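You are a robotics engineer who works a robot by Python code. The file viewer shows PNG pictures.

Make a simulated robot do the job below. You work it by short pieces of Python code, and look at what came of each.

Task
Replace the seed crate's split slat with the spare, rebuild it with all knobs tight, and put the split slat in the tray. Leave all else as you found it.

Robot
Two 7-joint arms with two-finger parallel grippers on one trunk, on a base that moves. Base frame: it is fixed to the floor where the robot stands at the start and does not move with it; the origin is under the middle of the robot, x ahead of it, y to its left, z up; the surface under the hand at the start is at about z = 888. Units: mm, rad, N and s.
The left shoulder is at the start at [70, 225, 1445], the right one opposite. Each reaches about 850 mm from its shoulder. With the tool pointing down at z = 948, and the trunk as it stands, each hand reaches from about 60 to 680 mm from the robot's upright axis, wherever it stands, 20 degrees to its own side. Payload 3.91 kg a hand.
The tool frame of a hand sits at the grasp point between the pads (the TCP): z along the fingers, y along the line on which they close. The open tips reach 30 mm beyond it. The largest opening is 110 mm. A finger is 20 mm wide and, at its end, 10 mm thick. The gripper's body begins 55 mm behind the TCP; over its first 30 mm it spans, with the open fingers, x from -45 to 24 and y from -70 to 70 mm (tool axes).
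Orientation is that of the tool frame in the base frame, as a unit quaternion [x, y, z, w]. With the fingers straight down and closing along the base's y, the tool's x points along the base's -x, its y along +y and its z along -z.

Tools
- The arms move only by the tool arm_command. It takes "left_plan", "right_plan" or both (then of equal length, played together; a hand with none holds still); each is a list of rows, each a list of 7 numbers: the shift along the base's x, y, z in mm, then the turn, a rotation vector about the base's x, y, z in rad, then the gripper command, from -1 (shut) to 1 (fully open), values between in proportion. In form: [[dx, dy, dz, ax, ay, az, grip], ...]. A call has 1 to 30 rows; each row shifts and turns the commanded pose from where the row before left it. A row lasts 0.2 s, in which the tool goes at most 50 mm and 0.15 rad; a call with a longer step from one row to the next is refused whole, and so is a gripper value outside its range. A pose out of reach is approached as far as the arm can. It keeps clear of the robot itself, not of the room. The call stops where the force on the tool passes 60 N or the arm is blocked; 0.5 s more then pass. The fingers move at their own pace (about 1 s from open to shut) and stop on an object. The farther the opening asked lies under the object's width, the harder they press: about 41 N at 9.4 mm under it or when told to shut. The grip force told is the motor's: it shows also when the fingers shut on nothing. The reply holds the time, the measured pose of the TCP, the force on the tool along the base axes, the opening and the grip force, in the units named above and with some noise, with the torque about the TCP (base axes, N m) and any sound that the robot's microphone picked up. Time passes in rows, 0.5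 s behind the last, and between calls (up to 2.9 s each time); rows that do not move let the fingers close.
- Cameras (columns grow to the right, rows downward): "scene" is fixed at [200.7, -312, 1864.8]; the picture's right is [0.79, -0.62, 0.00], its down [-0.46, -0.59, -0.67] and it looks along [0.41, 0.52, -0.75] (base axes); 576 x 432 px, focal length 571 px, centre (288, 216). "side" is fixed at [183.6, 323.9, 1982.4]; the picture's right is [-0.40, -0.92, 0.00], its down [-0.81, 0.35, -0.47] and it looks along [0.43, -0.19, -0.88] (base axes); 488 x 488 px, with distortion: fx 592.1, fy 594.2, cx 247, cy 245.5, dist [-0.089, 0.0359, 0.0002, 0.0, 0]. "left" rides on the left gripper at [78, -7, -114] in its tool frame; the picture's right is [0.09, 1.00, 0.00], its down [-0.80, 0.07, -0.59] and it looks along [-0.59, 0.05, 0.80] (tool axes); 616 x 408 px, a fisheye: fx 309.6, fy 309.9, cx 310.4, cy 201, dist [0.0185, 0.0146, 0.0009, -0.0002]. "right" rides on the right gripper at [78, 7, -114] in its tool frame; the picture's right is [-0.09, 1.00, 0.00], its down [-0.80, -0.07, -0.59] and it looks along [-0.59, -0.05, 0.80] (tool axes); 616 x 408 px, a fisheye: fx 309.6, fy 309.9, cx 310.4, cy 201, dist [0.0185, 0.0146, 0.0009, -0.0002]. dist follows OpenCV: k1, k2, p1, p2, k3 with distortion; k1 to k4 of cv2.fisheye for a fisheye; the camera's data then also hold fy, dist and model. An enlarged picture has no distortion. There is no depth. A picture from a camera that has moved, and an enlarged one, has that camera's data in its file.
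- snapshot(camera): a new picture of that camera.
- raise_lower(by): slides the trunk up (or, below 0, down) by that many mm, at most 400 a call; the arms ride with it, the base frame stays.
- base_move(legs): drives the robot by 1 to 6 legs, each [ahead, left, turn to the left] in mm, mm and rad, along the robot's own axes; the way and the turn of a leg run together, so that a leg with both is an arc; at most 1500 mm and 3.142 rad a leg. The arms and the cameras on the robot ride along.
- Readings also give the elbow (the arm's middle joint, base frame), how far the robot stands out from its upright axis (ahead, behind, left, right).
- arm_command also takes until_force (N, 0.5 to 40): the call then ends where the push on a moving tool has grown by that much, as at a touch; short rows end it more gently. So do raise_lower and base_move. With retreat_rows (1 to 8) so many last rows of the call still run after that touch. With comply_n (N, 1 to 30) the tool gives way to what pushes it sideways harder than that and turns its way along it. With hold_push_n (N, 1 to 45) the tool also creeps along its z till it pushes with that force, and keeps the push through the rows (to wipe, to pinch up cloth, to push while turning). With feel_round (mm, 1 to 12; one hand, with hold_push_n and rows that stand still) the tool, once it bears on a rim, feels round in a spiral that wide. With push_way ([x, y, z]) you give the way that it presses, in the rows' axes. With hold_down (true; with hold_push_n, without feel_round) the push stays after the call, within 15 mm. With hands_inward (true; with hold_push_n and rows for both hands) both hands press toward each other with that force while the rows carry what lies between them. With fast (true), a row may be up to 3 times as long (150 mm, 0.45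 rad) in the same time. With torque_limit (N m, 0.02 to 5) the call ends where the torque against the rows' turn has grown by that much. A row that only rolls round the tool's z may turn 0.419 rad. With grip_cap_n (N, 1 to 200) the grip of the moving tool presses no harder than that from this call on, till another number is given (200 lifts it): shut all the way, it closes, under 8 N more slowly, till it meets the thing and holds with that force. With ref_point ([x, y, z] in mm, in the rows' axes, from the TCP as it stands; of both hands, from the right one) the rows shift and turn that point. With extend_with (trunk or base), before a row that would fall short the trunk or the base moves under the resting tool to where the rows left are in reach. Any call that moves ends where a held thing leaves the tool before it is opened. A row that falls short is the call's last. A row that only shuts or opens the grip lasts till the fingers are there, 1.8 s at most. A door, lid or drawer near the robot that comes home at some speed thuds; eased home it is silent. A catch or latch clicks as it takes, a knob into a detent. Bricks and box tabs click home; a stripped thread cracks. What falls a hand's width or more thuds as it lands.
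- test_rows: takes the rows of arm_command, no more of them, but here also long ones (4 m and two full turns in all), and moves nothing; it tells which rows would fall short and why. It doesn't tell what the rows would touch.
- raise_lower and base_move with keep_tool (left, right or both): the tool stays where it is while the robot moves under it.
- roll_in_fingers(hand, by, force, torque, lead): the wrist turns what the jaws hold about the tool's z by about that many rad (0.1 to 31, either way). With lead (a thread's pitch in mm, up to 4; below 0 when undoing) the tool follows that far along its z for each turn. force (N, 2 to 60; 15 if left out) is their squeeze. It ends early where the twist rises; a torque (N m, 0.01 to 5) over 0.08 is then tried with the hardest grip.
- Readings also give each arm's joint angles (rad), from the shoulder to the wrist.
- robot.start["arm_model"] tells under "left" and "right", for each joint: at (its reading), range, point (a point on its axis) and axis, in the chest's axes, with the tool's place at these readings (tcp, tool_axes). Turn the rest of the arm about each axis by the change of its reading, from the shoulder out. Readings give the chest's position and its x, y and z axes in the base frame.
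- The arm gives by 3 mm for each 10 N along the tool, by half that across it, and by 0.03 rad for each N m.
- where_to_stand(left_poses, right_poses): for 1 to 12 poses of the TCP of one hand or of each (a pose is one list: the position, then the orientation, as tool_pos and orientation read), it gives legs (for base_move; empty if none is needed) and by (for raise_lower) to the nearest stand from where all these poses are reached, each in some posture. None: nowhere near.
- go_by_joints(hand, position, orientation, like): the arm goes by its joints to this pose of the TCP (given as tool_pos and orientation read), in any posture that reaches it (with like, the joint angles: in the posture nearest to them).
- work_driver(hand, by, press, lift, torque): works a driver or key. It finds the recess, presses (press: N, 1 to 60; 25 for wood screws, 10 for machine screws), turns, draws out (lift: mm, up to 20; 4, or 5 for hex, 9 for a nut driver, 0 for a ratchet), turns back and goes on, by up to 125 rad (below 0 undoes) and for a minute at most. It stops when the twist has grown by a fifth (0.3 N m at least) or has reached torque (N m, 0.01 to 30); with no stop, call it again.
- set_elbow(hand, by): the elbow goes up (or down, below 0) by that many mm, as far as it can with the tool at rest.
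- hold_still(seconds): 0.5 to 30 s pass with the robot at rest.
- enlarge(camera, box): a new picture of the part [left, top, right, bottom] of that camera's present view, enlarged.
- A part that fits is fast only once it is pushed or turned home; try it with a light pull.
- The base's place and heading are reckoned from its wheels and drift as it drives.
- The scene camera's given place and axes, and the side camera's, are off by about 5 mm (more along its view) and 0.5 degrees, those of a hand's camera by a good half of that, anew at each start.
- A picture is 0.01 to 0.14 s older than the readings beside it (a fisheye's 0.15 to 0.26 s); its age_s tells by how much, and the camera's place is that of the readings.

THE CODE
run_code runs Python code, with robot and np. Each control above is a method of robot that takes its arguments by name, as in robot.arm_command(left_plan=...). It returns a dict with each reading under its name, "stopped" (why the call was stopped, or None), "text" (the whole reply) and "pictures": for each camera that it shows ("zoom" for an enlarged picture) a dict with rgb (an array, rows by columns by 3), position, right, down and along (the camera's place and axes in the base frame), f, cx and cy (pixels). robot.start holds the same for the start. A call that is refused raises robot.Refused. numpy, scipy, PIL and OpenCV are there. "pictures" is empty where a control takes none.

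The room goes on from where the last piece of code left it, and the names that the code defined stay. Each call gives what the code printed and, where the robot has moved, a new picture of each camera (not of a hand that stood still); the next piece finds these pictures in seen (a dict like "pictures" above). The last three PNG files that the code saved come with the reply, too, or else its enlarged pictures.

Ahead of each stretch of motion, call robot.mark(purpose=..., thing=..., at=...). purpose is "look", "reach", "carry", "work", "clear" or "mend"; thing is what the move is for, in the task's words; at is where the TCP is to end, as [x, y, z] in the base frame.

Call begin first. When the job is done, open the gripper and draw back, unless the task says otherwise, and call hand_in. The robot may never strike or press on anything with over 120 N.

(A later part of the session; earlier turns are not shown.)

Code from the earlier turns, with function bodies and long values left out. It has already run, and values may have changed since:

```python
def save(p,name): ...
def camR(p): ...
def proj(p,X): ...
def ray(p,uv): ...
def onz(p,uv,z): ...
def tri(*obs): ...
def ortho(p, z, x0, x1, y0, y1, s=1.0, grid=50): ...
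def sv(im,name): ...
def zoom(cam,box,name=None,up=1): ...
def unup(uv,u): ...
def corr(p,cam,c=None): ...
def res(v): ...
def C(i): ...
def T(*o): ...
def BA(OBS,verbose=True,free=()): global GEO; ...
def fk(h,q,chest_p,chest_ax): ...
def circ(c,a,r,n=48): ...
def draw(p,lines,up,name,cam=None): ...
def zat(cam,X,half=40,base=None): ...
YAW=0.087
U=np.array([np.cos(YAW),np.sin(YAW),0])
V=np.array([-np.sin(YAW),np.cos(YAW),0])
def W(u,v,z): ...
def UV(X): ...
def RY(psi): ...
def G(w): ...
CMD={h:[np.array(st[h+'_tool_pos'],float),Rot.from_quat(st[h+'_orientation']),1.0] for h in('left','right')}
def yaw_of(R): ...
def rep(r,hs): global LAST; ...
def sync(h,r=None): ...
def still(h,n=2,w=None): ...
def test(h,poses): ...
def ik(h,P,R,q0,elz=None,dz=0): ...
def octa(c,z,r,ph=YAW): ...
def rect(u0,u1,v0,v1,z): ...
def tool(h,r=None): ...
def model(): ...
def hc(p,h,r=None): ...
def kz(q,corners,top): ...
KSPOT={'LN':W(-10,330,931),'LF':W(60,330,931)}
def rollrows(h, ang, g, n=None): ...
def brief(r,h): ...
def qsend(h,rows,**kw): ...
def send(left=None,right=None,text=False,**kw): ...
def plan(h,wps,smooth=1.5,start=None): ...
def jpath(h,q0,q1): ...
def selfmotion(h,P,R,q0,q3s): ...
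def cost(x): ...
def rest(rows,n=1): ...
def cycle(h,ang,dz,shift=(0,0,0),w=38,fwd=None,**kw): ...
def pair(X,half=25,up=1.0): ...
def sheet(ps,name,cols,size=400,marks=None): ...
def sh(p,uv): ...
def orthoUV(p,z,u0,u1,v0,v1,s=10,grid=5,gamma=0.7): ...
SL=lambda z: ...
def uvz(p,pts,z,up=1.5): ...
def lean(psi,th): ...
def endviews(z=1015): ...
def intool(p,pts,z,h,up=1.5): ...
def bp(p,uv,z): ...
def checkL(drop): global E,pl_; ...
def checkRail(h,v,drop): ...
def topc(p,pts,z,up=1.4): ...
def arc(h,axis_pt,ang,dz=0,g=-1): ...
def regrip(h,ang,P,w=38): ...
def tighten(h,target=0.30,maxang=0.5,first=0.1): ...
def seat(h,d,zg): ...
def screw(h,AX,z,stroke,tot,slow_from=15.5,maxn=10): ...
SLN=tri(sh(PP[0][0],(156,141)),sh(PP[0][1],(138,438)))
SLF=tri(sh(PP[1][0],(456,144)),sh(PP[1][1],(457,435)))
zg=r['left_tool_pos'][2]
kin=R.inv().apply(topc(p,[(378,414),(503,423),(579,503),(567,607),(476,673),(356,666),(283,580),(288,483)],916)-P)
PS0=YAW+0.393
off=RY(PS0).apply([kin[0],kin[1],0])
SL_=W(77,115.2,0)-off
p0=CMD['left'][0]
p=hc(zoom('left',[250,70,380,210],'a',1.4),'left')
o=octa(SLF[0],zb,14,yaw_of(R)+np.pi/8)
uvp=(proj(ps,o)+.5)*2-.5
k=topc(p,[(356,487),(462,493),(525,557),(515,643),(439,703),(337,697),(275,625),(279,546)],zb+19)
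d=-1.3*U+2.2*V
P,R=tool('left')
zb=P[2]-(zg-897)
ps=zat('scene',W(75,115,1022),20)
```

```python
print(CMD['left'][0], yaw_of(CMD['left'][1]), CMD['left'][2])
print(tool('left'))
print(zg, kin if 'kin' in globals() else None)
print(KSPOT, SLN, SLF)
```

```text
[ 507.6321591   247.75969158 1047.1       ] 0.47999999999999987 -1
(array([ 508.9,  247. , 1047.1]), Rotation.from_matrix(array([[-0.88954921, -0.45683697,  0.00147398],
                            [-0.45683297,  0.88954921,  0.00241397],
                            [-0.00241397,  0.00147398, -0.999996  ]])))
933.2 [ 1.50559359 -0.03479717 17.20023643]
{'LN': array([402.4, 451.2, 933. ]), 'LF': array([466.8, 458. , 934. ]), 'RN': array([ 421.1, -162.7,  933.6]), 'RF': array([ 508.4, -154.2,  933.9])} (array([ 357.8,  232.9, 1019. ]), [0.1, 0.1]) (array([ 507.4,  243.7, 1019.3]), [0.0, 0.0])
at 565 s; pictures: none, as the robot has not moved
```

```python
P,R=tool('left')
AX=P+R.apply([1.5,0,0]);AX[2]=0
robot.mark(purpose='work',thing='far left knob',at=[float(AX[0]),float(AX[1]),1041.5])
ax=CMD['left'][0]+CMD['left'][1].apply([1.5,0,0])
r=qsend('left',arc('left',ax,-2.356),hold_push_n=4,torque_limit=0.15)
print(AX,UV(AX))
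```

```text
yaw -1.88 [  76.3  114.7 1048.1] F [-5.1, 0.9, 5.0] T [0.03, 0.03, 0.03] w 25.8 t 568.6 None
[507.56567618 246.31475054   0.        ] [ 76.9 116.6   0. ]
at 569 s; pictures: scene, left, side
```

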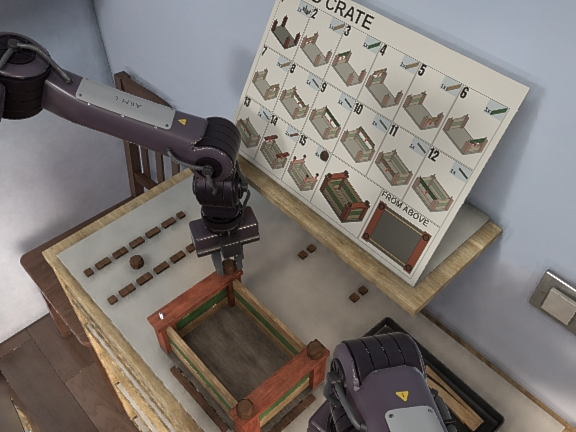

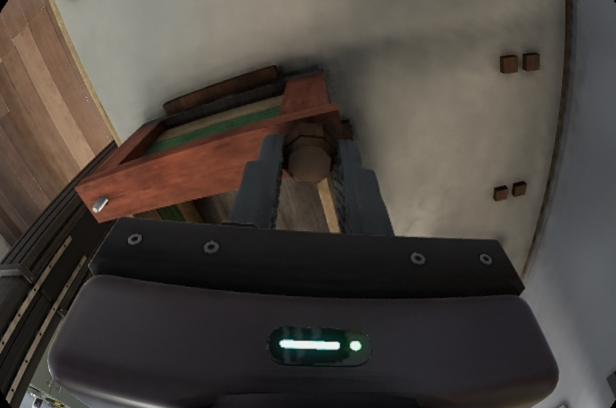

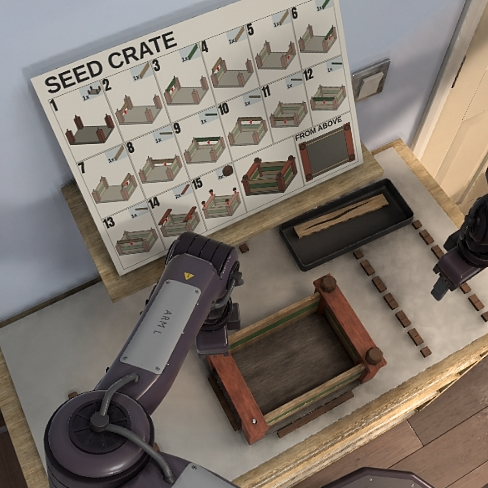

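```python
AX=W(76.5,116.0,0)
tot,z,r=screw('left',AX,1046.0,2.356,2.356,maxn=3)
```

```text
yaw -1.88 [  75.6  115.1 1043.3] F [0.6, 0.3, 4.5] T [-0.01, -0.01, 0.0] w 25.8 t 574.9 None
 yaw -1.89 [  76.2  115.7 1043.3] F [-2.2, -3.8, 0.4] T [0.01, -0.11, 0.0] w 25.8 t 580.8 None
 yaw -1.88 [  76.4  115.8 1041.2] F [-3.7, -0.8, -0.1] T [0.01, -0.1, 0.0] w 25.8 t 586.8 None
total 9.424
at 587 s; pictures: scene, right, left, side
```

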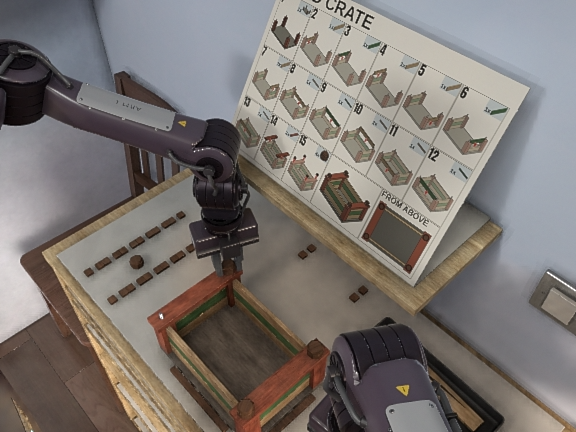

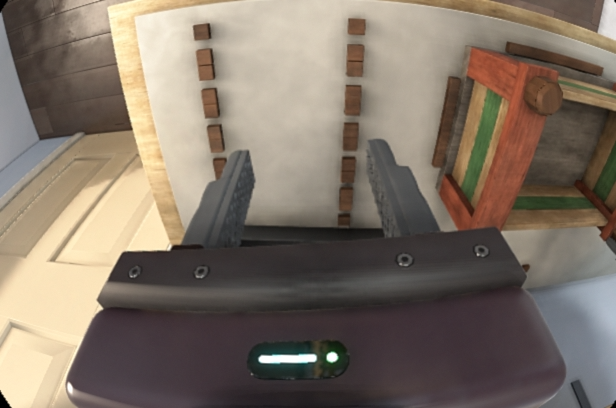

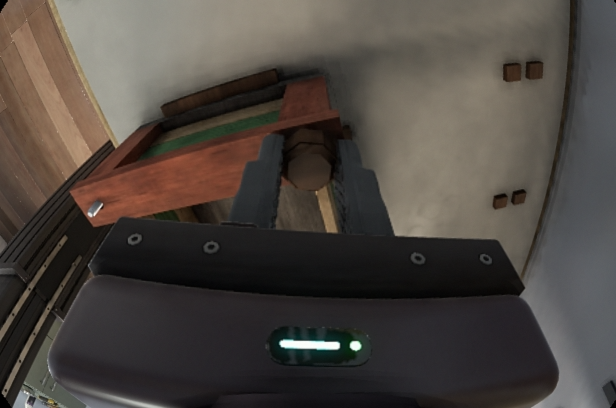

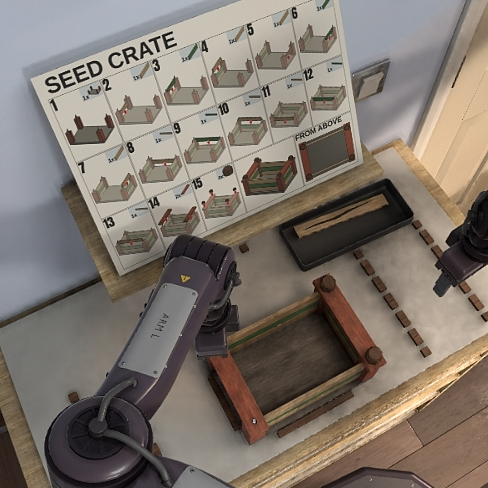

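```python
print('right',UV(tool('right')[0]),UV(CMD['right'][0]),'left cmd',UV(CMD['left'][0]),z)
tot,z,r=screw('left',AX,z+2.0,2.356,tot,maxn=5)
```

```text
right [ -41.1 -287.2 1099.2] [ -40. -290. 1085.] left cmd [  76.5  116.  1045.1] 1044.5864000000001
 yaw -1.88 [  77.1  116.5 1044.1] F [-3.4, -2.0, 2.4] T [-0.04, -0.09, 0.06] w 25.8 t 592.2 None
 yaw -1.88 [  75.4  115.7 1041.2] F [-4.3, -2.6, 0.1] T [-0.1, -0.18, 0.04] w 25.9 t 598.3 None
 yaw -1.88 [  75.4  117.1 1041. ] F [-3.8, 0.2, -2.7] T [0.03, -0.16, 0.01] w 25.8 t 604.1 None
 yaw -1.85 [  75.9  115.4 1042.1] F [-2.3, 0.9, 0.1] T [-0.12, -0.1, -0.06] w 25.8 t 611.1 stopped in row 13 (left hand): the torque grew by the amount asked; the commanded pose is now the measured one
total 18.82766364727635
at 611 s; pictures: scene, right, side
```

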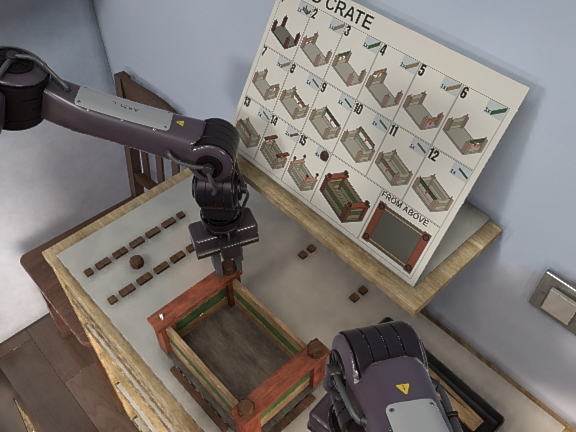

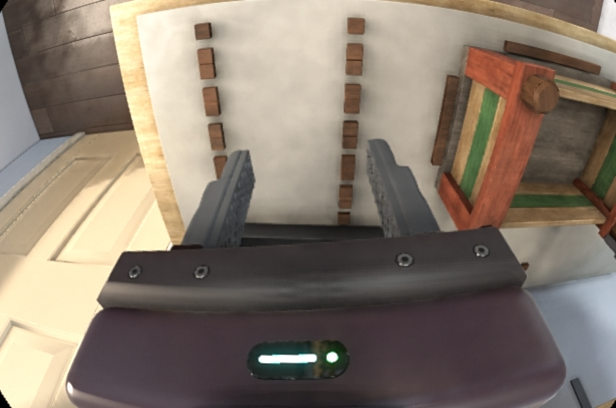

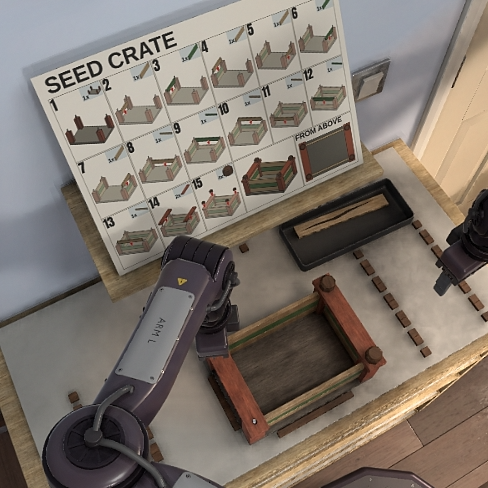

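```python
r=tighten('left',0.38,0.42,first=0.18)
```

```text
yaw -2.02 [  75.7  115.6 1042.1] F [-0.9, -0.6, 0.2] T [-0.14, -0.25, 0.21] w 25.8 t 611.8 None
 yaw -2.17 [  75.6  115.7 1042.1] F [-2.4, 0.6, 0.5] T [-0.07, -0.11, 0.4] w 25.8 t 612.5 None
turned 0.32999999999999996
at 612 s; pictures: scene, left, side
```

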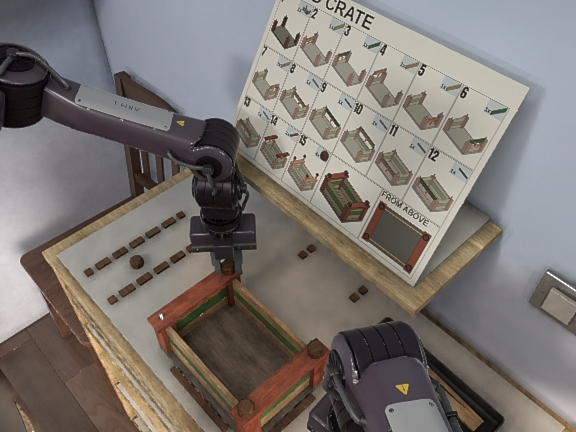

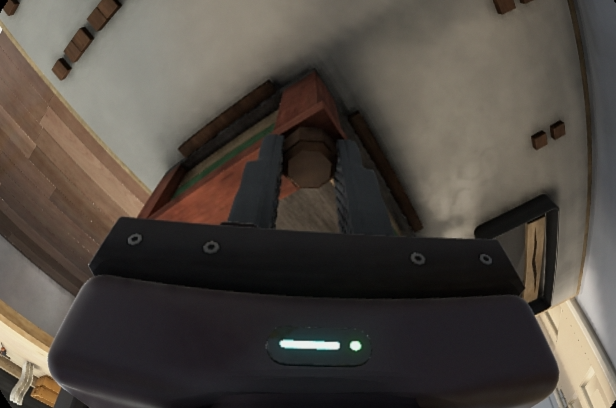

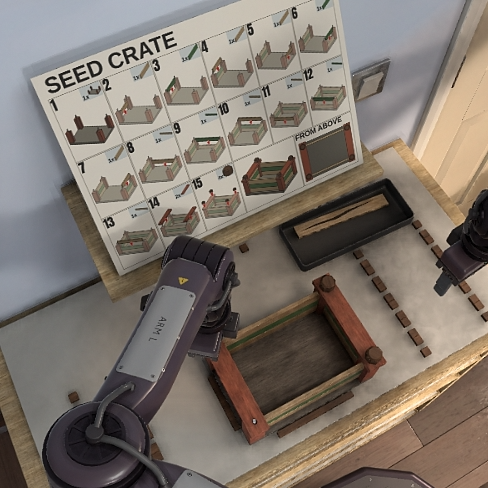

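```python
print(UV(KSPOT['LN']))
```

```text
[-10.1 329.8 933. ]
at 612 s; pictures: none, as the robot has not moved
```

```python
K=KSPOT['LN'].copy()
p=zat('scene',[K[0],K[1],908],half=22)
print(p['rgb'].shape)
draw(p,[octa(K,916,13/np.cos(np.pi/8),YAW+np.pi/8),(octa(K,897,13/np.cos(np.pi/8),YAW+np.pi/8),(255,0,255))],1.4,'a.png')
S=SLN[0]
p2=zat('scene',S,half=22)
draw(p2,[octa(S,1019,3),(np.array([[S[0],S[1],1007],[S[0],S[1],1019]]),(255,0,255))],1.4,'b.png')
p3=zat('side',S,half=22)
draw(p3,[octa(S,1019,3),(np.array([[S[0],S[1],1007],[S[0],S[1],1019]]),(255,0,255))],1.4,'c.png')
YK=YAW-np.pi/4
test('left',[(W(75.6,115.7,1045),-1.55),(W(70,125,1067),-1.3),(W(-10,329.8,1010),YK),(W(-10,329.8,933),YK),(W(-10,329.8,1000),YK),(W(-40,220,1067),0.0),(W(-73,117,1058),0.48)])
```

```text
(432, 576, 3)
left every row is in reach
at 612 s; pictures: scene, side, a.png, b.png, c.png
```

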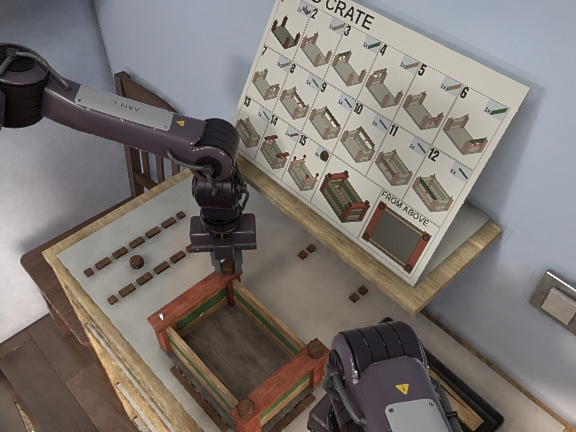

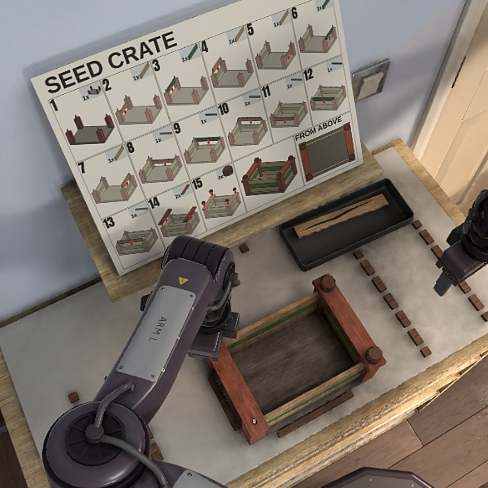

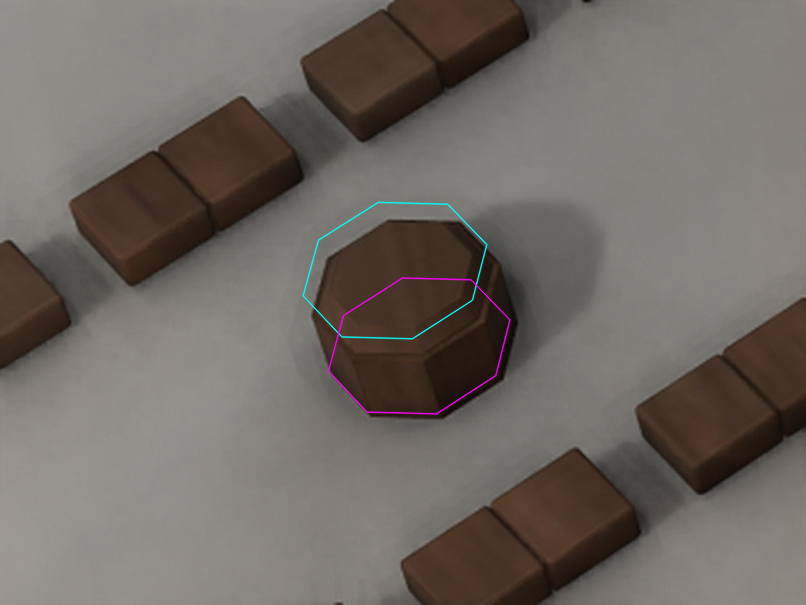

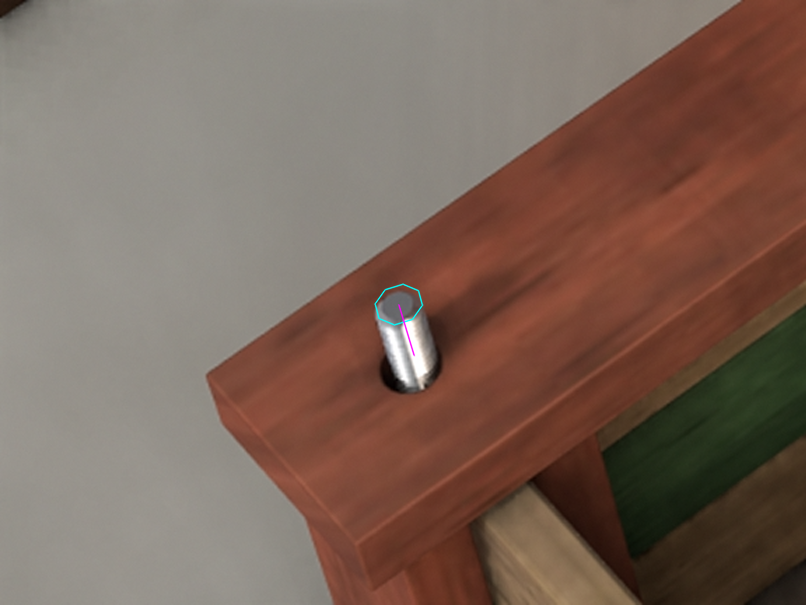

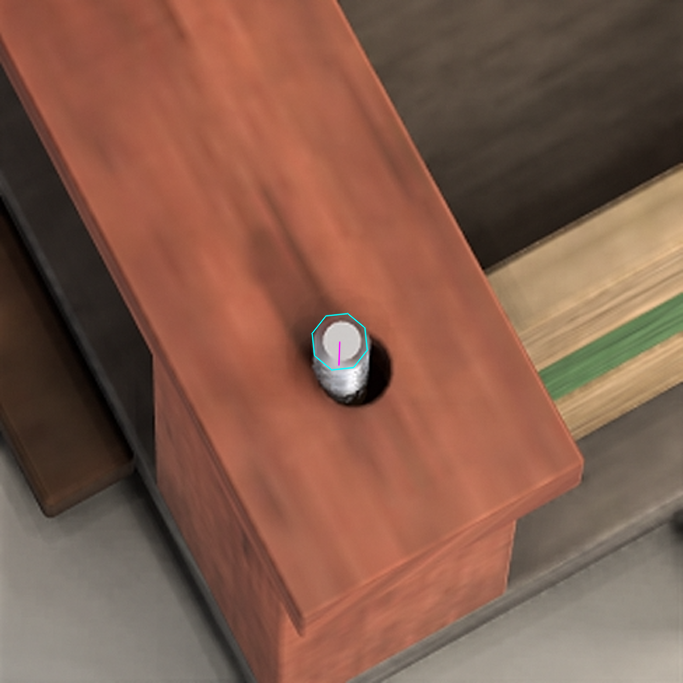

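```python
robot.mark(purpose='clear',thing='far left knob',at=W(70,125,1067).tolist())
p0=CMD['left'][0].copy()
rows=[[0,0,0,0,0,0,G(40)]]+[r_[:2]+[1.5]+r_[3:] for r_ in rollrows('left',0.55,G(40),n=2)]
r=qsend('left',rows)
robot.mark(purpose='reach',thing='near left knob',at=[float(K[0]),float(K[1]),933.0])
rows=plan('left',[(W(74,118,1068),-1.50,40,20),(W(25,250,1058),-1.05,40,45),(np.array([K[0],K[1],985.]),YK,40,40),(np.array([K[0],K[1],965.]),YK,40,20)])
print(len(rows))
r=qsend('left',rest(rows,1))
```

```text
yaw -1.62 [  76.3  115.8 1043.8] F [0.2, 0.2, 0.0] T [-0.02, 0.02, -0.01] w 39.7 t 613.9 None
10
 yaw -0.69 [ -9.9 332.7 964.8] F [0.2, -0.1, 0.4] T [0.03, -0.01, 0.0] w 39.7 t 616.3 None
at 616 s; pictures: scene, left, side
```

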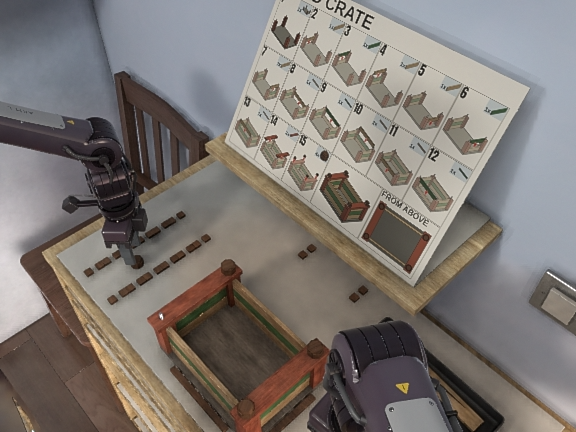

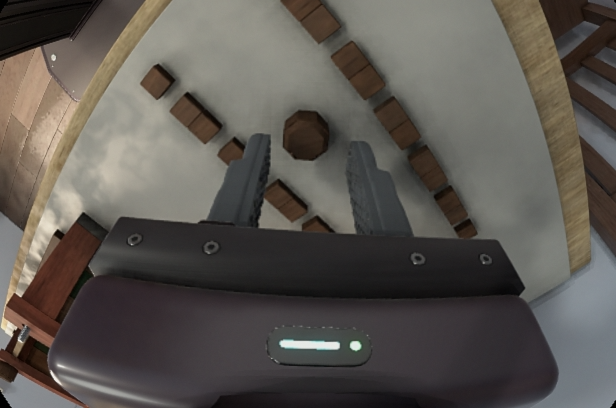

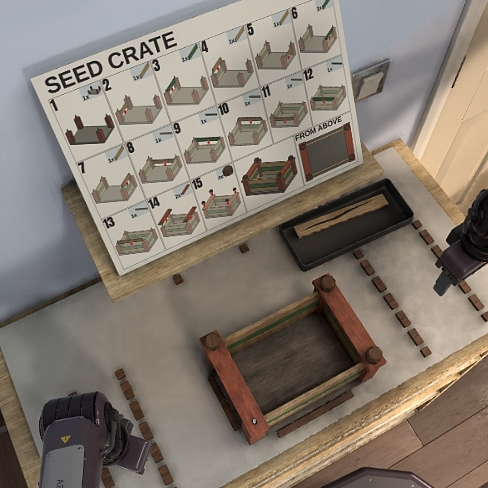

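```python
p=hc(zoom('left',[266,95,346,175]),'left')
RK=13/np.cos(np.pi/8)
draw(p,[octa(K,914.5,RK,YAW+np.pi/8),(octa(K,897,RK,YAW+np.pi/8),(255,0,255))],1.4,'a.png')
pk=p
print(tool('left')[0],CMD['left'][0])
```

```text
[402.3 454.1 964.8] [402.4 451.2 965. ]
at 616 s; pictures: a.png
```

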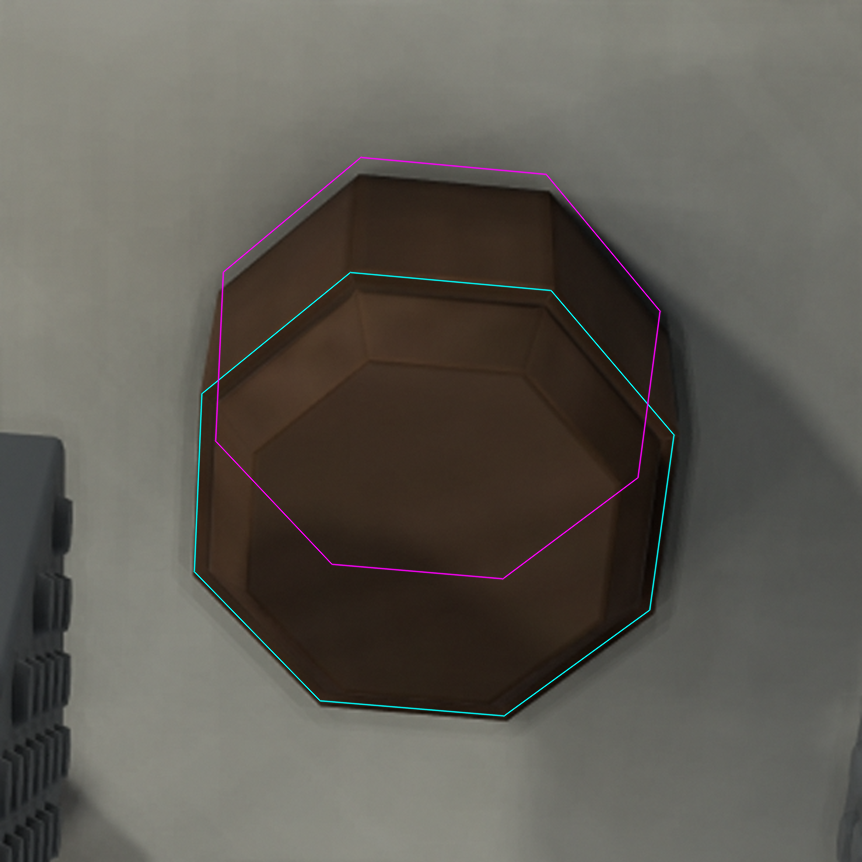

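```python
rows=plan('left',[(np.array([K[0]+0.4,K[1]-1.5,933.3]),YK,40,14)])
r=qsend('left',rest(rows,1))
print(tool('left')[0])
P,R=tool('left');e=R.inv().apply(K-P);print('knob in tool',e)
if abs(e[0])<2.5 and abs(r['left_contact_force'][2])<4:
    r=qsend('left',[[0,0,0,0,0,0,-1]])
    zg=r['left_tool_pos'][2];print(zg,tool('left')[0])
```

```text
yaw -0.69 [-11.  329.5 931. ] F [0.2, -0.7, -0.1] T [0.01, 0.0, -0.03] w 39.7 t 617.4 None
[401.5 450.8 931. ]
knob in tool [-0.43723025  0.87942226 -2.00136109]
 yaw -0.69 [-11.  329.6 930.9] F [0.7, -0.4, 0.9] T [-0.01, -0.02, 0.03] w 25.9 t 618.2 None
930.9 [401.5 450.9 930.9]
at 618 s; pictures: scene, left, side
```

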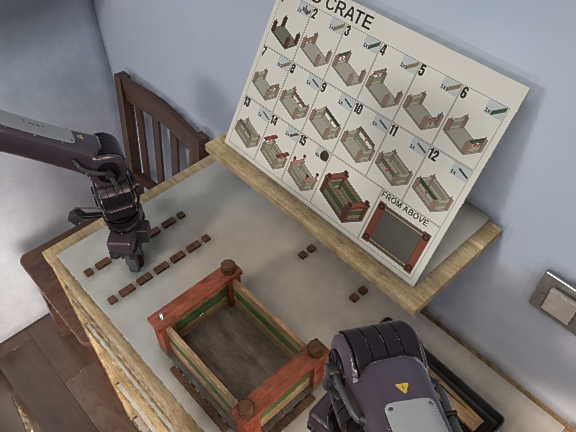

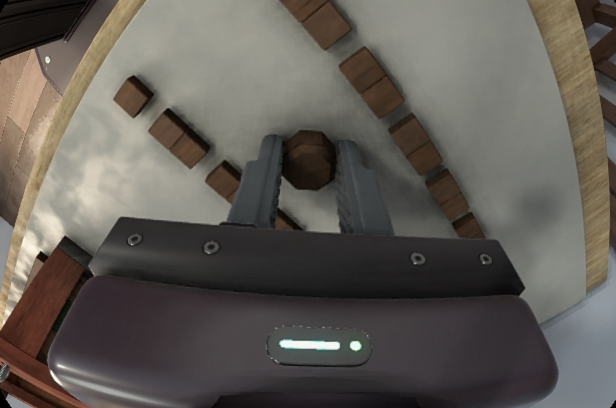

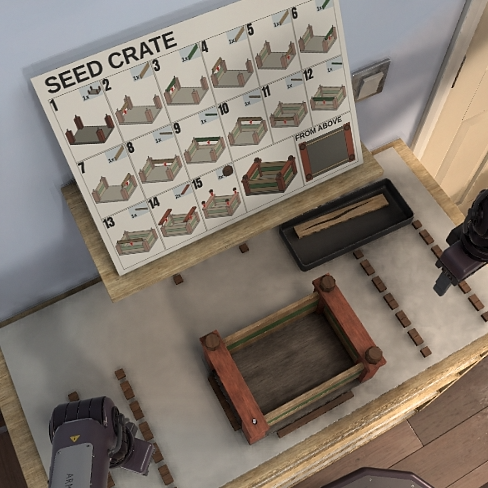

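```python
TS=W(-73.0,117.3,zg+127)
robot.mark(purpose='carry',thing='near left knob',at=[float(TS[0]),float(TS[1]),float(zg+114)])
rows=plan('left',[(W(-12,326,970),YK+0.1,None,30),(W(-50,205,1066),0.15,None,42),(W(-71,122,1068),0.48,None,35),(TS,0.48,None,10)])
print(len(rows))
r=qsend('left',rest(rows,2))
P,R=tool('left')
p=hc(zoom('left',[266,110,356,200]),'left')
kb=P+R.apply([0,0,zg-897])
S=SLN[0]
draw(p,[octa(kb,kb[2],RK,0.48+np.pi/8),(octa(kb,kb[2]+17.5,RK,0.48+np.pi/8),(255,0,255)),(octa(S,1019,3),(255,255,0)),(octa(S,1007,3),(255,255,0))],1.4,'a.png')
pk=p
p2=zat('scene',[S[0],S[1],1022],half=20)
draw(p2,[octa(kb,kb[2],RK,0.48+np.pi/8),(octa(S,1019,3),(255,255,0)),(octa(S,1007,3),(255,255,0))],1.4,'b.png')
print(UV(kb))
```

```text
12
 yaw 0.48 [ -72.8  119.9 1058.9] F [-0.8, -0.6, 0.0] T [-0.01, -0.01, 0.0] w 25.9 t 621.1 None
[ -72.9  119.7 1025. ]
at 621 s; pictures: scene, left, side, a.png, b.png
```

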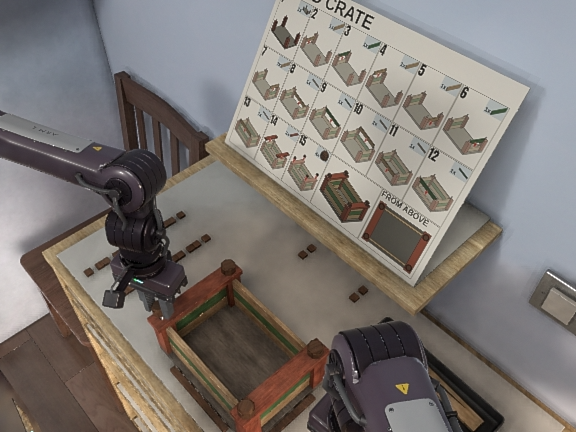

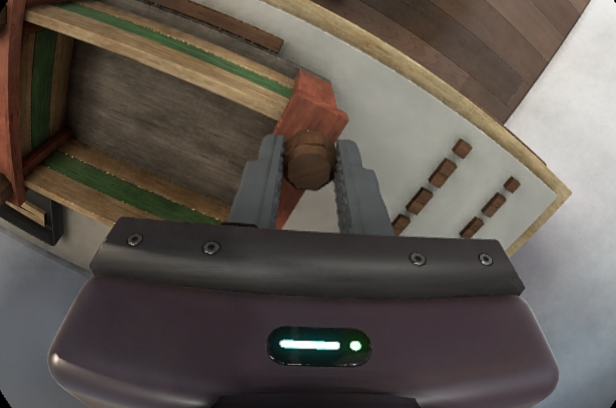

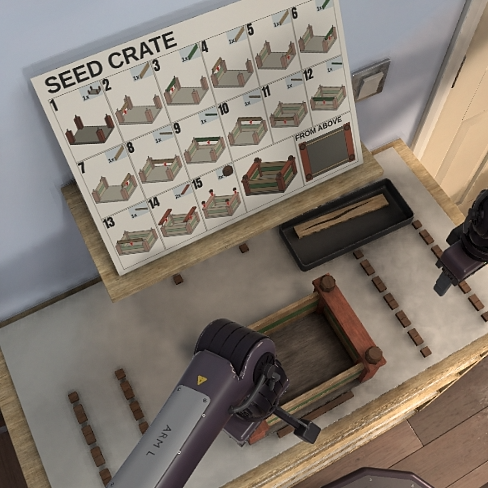

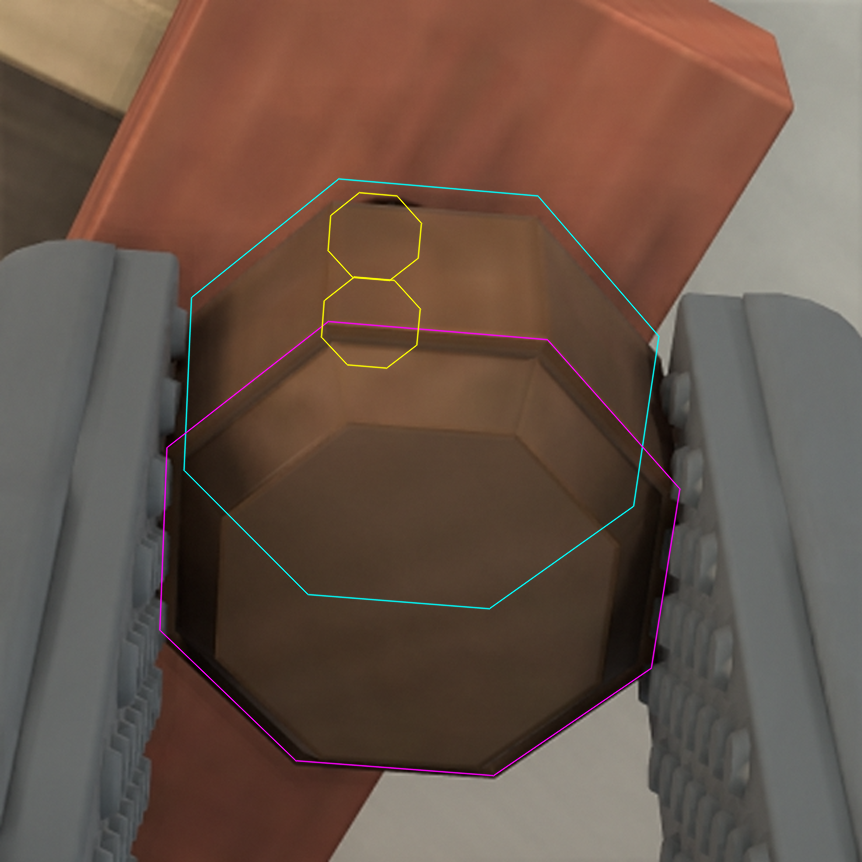

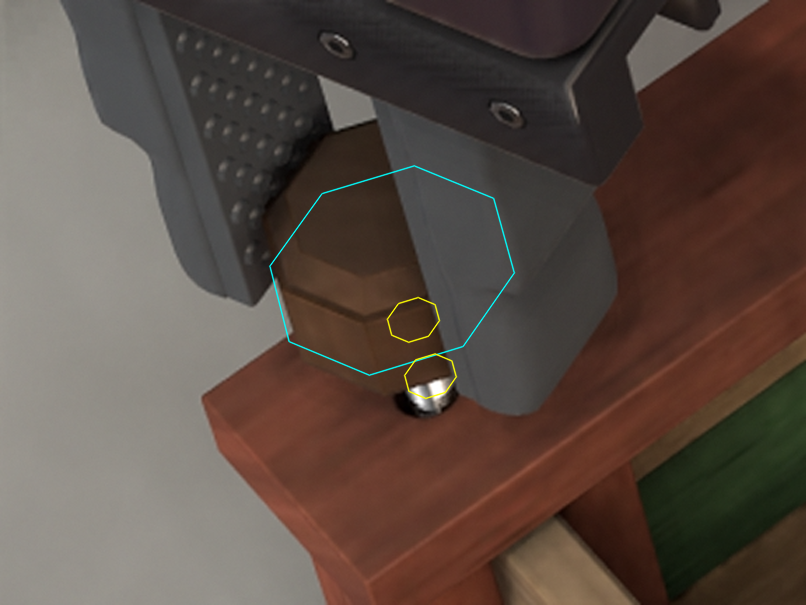

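```python
q=zat('scene',[S[0],S[1],1020],half=12)
q2=dict(q);q2['rgb']=np.clip((q['rgb'].astype(float)/255)**0.6*300,0,255).astype(np.uint8)
draw(q2,[octa(kb,kb[2],RK,0.48+np.pi/8),(octa(S,1019,3),(255,255,0))],1.6,'a.png')
qh=hc(zoom('left',[255,55,375,175]),'left')
draw(qh,[(octa(S,1007,4),(255,255,0))],1.4,'b.png')
```

```text
at 621 s; pictures: a.png, b.png
```

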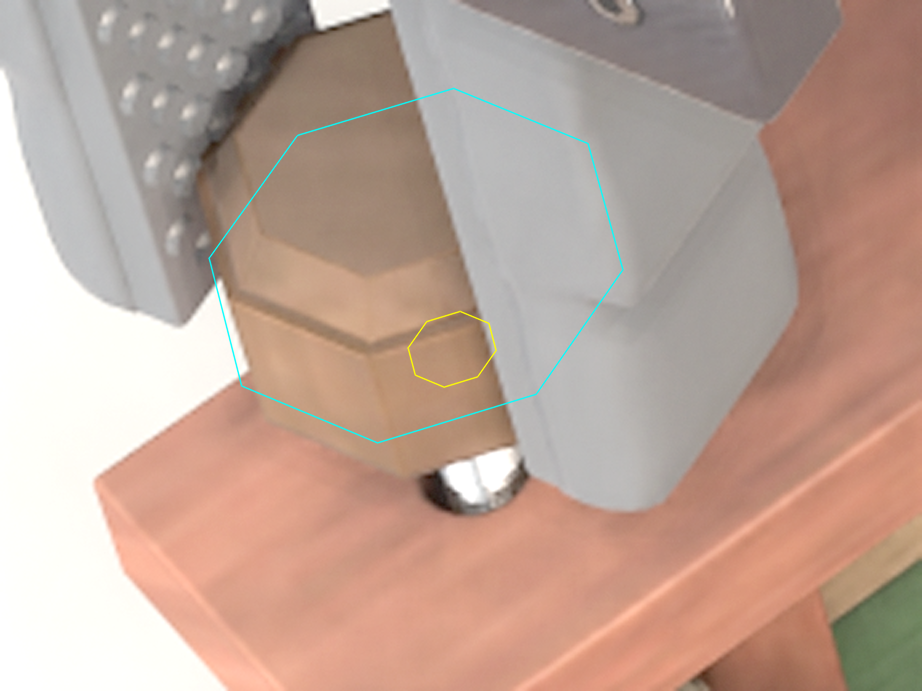

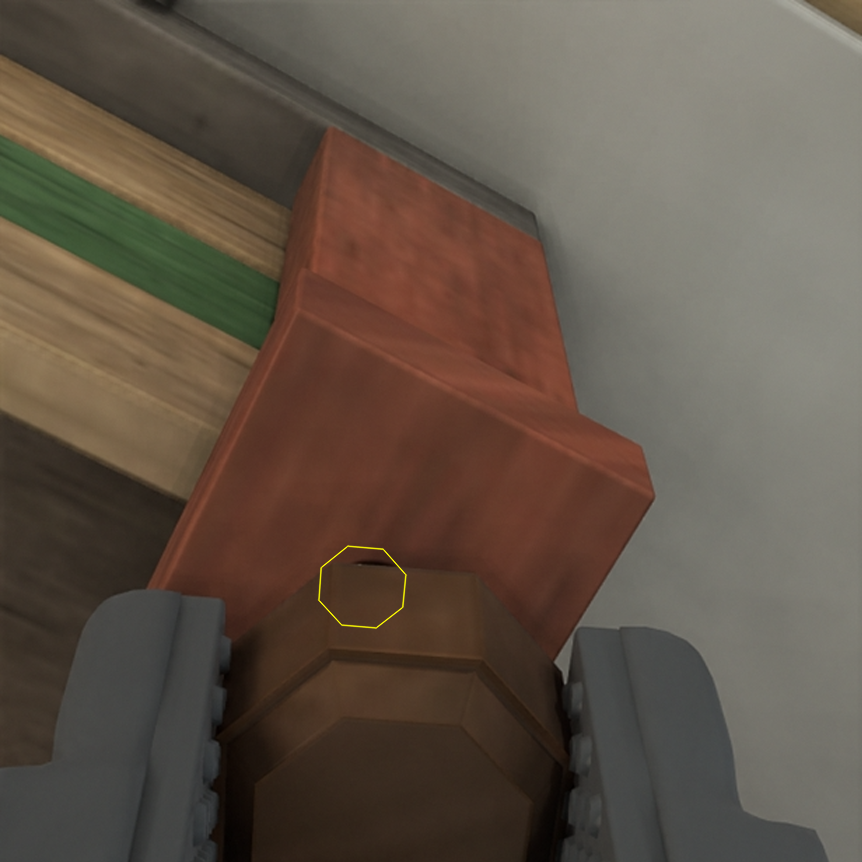

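```python
d=0.4*np.array(U)[:2]-0.9*np.array(V)[:2]
zb=seat('left',d,zg)
```

```text
left pos [ 358.3  235.2 1054.1] uv [ -72.8  118.5 1054.1] err [-0.4  2.   0. ] yaw 0.481 rerr [-0.005  0.005  0.001] F [0.8, 0.4, -0.6] T [-0.01, -0.04, -0.02] w 25.9 40.9 q [1.091, 1.072, -1.468, 2.075, -1.389, -0.347, 3.011] elb [213.7, 479.8, 1372.0]
clock 622.5 stopped stopped in row 4 (left hand): the force on the tool changed by as much as was asked; the commanded pose now lies on the row's line, as far along as the tool got
knob bottom 1020.1999999999999
 yaw 0.48 [ -75.2  117.  1045. ] F [0.2, -0.5, -1.4] T [0.02, 0.0, 0.01] w 25.9 t 628.2 stopped in row 3 (left hand): it sank and bears again, or is held from two sides; the commanded pose is now the measured one
['the left tool went since the first touch: [-2.4, 0.3, -8.9]']
knob bottom 1011.1
at 628 s; pictures: scene, left, side
```

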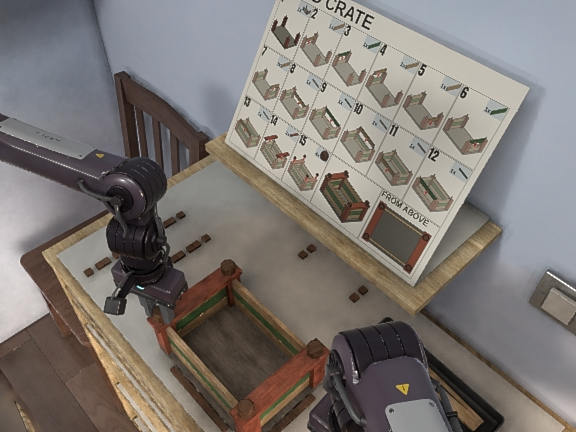

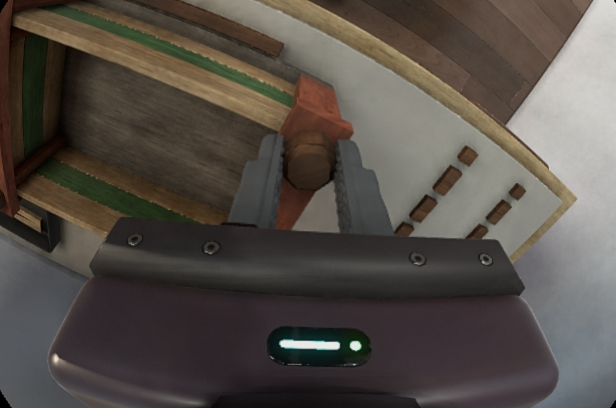

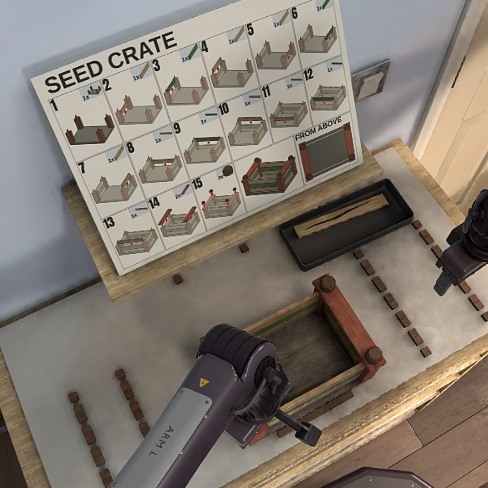

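```python
P,R=tool('left')
AX=P+R.apply([-0.4,0,0]);AX[2]=0
robot.mark(purpose='work',thing='near left knob',at=[float(AX[0]),float(AX[1]),1042.0])
r=qsend('left',rollrows('left',-np.pi,-1),hold_push_n=4,torque_limit=0.15)
print(UV(AX))
if not r['stopped']:
    tot,z,r=screw('left',AX,1046.0,np.pi,np.pi,maxn=2)
```

```text
yaw -2.66 [ -73.   118.5 1044.1] F [1.8, 2.4, 2.8] T [-0.09, -0.09, 0.05] w 25.9 t 630.5 None
[-74.9 117.1   0. ]
 yaw -2.66 [ -73.7  117.2 1043.7] F [4.4, 1.4, 0.4] T [0.05, 0.09, 0.04] w 25.9 t 637.0 None
 yaw -2.67 [ -75.4  117.8 1046.2] F [4.6, 1.0, 1.9] T [-0.01, 0.07, 0.06] w 25.9 t 643.1 None
total 9.42477796076938
at 643 s; pictures: scene, left, side
```

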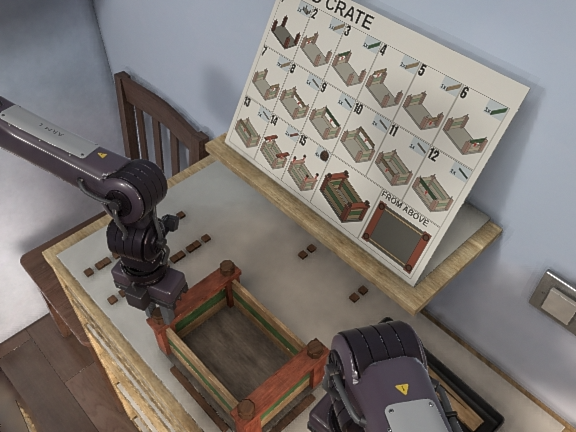

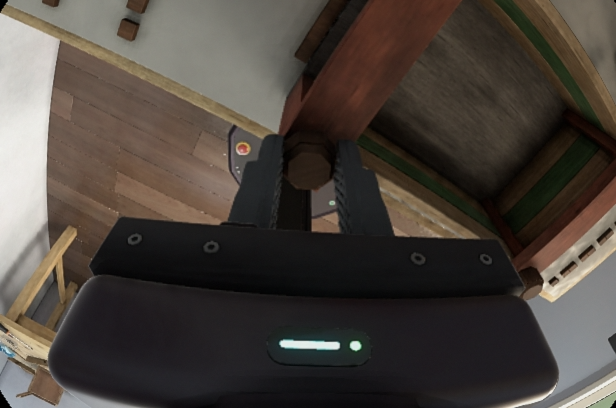

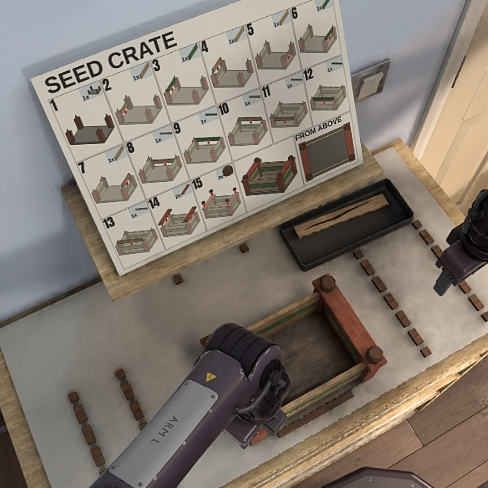

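```python
test('left',[(CMD['left'][0],-3.2)])
AX=W(-74.2,117.4,0)
tot,z,r=screw('left',AX,z,np.pi,tot,maxn=3)
```

```text
left every row is in reach
 yaw -2.67 [ -76.1  116.5 1043.9] F [3.7, -0.5, 0.2] T [0.17, -0.12, -0.01] w 25.9 t 650.1 None
 yaw -2.66 [ -77.6  117.4 1042.6] F [2.8, -0.6, 0.6] T [0.01, -0.01, 0.0] w 25.9 t 657.2 None
 yaw -2.66 [ -76.1  118.6 1041.7] F [1.5, -0.4, 0.6] T [0.17, 0.02, -0.09] w 25.9 t 665.1 stopped in row 17 (left hand): the torque grew by the amount asked; the commanded pose is now the measured one
total 18.8417894111937
at 665 s; pictures: scene, left, side
```

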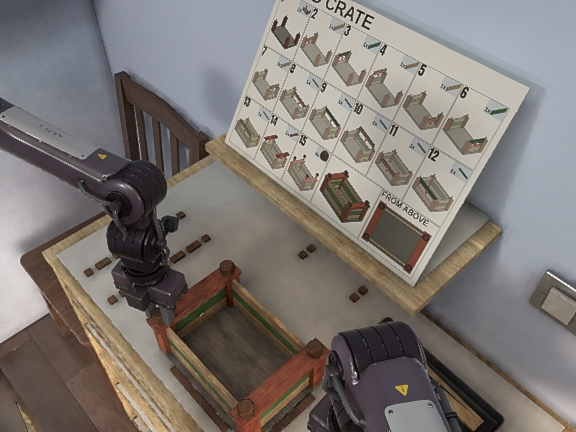

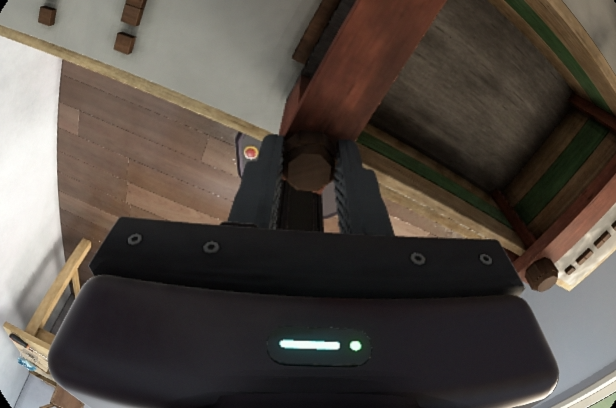

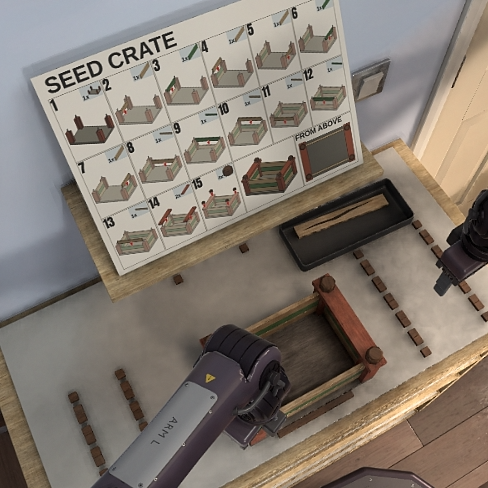

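```python
r=tighten('left',0.38,0.5,first=0.18)
```

```text
yaw -2.82 [ -76.   118.4 1041.7] F [1.5, 0.3, 1.0] T [-0.22, -0.03, 0.2] w 25.9 t 665.9 None
 yaw -2.97 [ -76.1  118.4 1041.7] F [2.5, -0.7, 0.2] T [-0.03, 0.03, 0.38] w 25.9 t 666.6 None
turned 0.32999999999999996
at 667 s; pictures: scene, left, side
```

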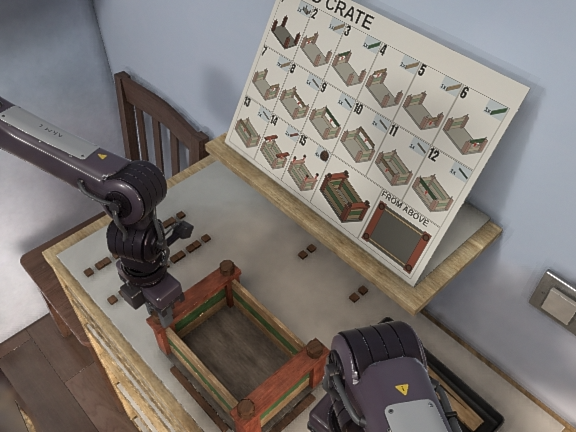

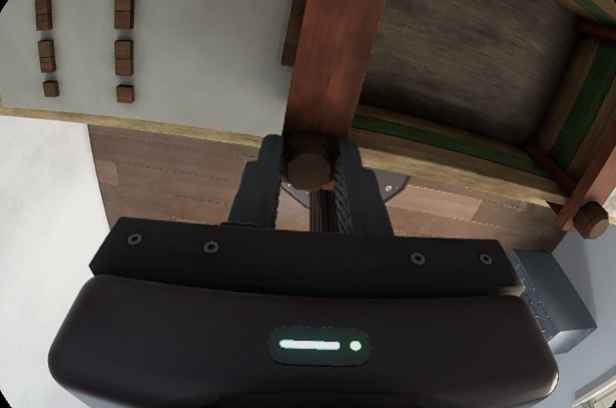

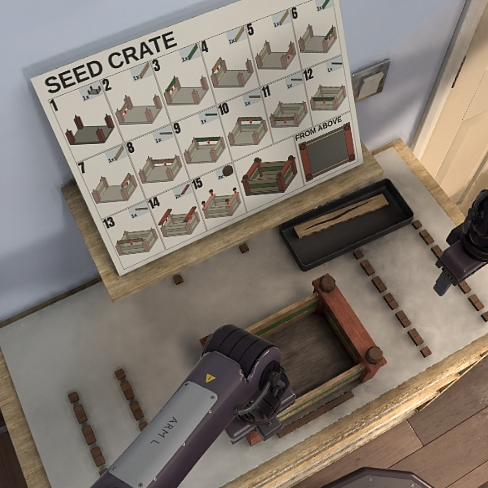

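```python
END=W(-60,290,1090)
robot.mark(purpose='clear',thing='near left knob',at=END.tolist())
p0=CMD['left'][0].copy();y0=yaw_of(CMD['left'][1])
rows=[[0,0,0,0,0,0,G(48)]]+plan('left',[(p0+[0,0,40],y0,48,25),(END,y0+0.7,60,42)])
r=qsend('left',rest(rows,1))
```

```text
yaw -2.29 [ -60.2  290.3 1089.3] F [0.3, -0.4, 0.3] T [0.02, -0.02, 0.02] w 59.4 t 670.3 None
at 670 s; pictures: scene, left, side
```

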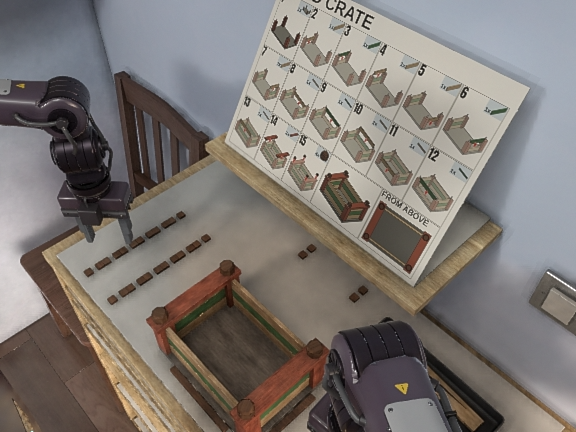

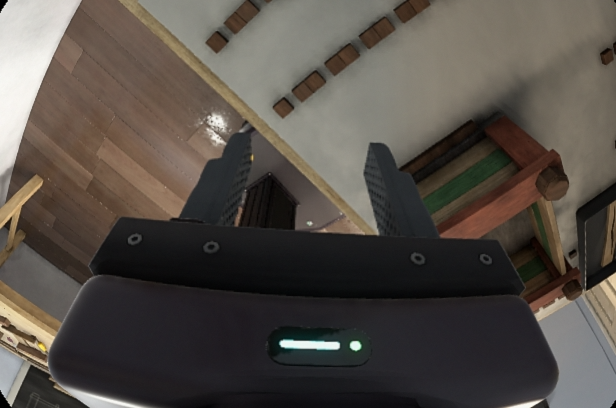

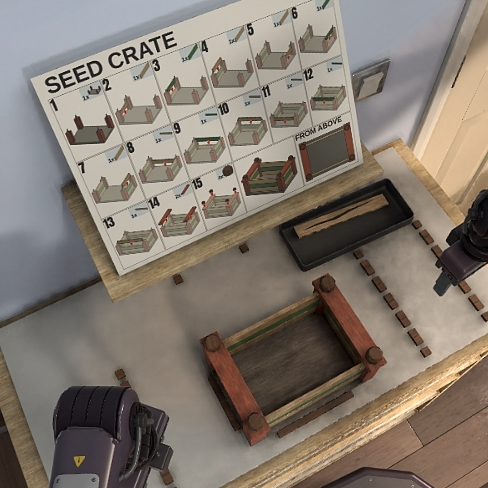

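```python
from PIL import Image
a=robot.enlarge(camera='scene',box=[130,245,350,432])['pictures']['zoom']['rgb']
b=robot.enlarge(camera='side',box=[185,165,425,455])['pictures']['zoom']['rgb']
Image.fromarray(a).resize((int(a.shape[1]*1.6),int(a.shape[0]*1.6)),Image.BICUBIC).save('f1.png')
Image.fromarray(b).resize((int(b.shape[1]*1.8),int(b.shape[0]*1.8)),Image.BICUBIC).save('f2.png')
s0=robot.start['pictures']
top=np.hstack([s0['scene']['rgb'],seen['scene']['rgb']])
bot=np.hstack([s0['side']['rgb'],seen['side']['rgb']])
bot=np.pad(bot,((0,0),(0,top.shape[1]-bot.shape[1]),(0,0)))
Image.fromarray(np.vstack([top,bot])).save('f3.png')
```

```text
at 670 s; pictures: f1.png, f2.png, f3.png
```

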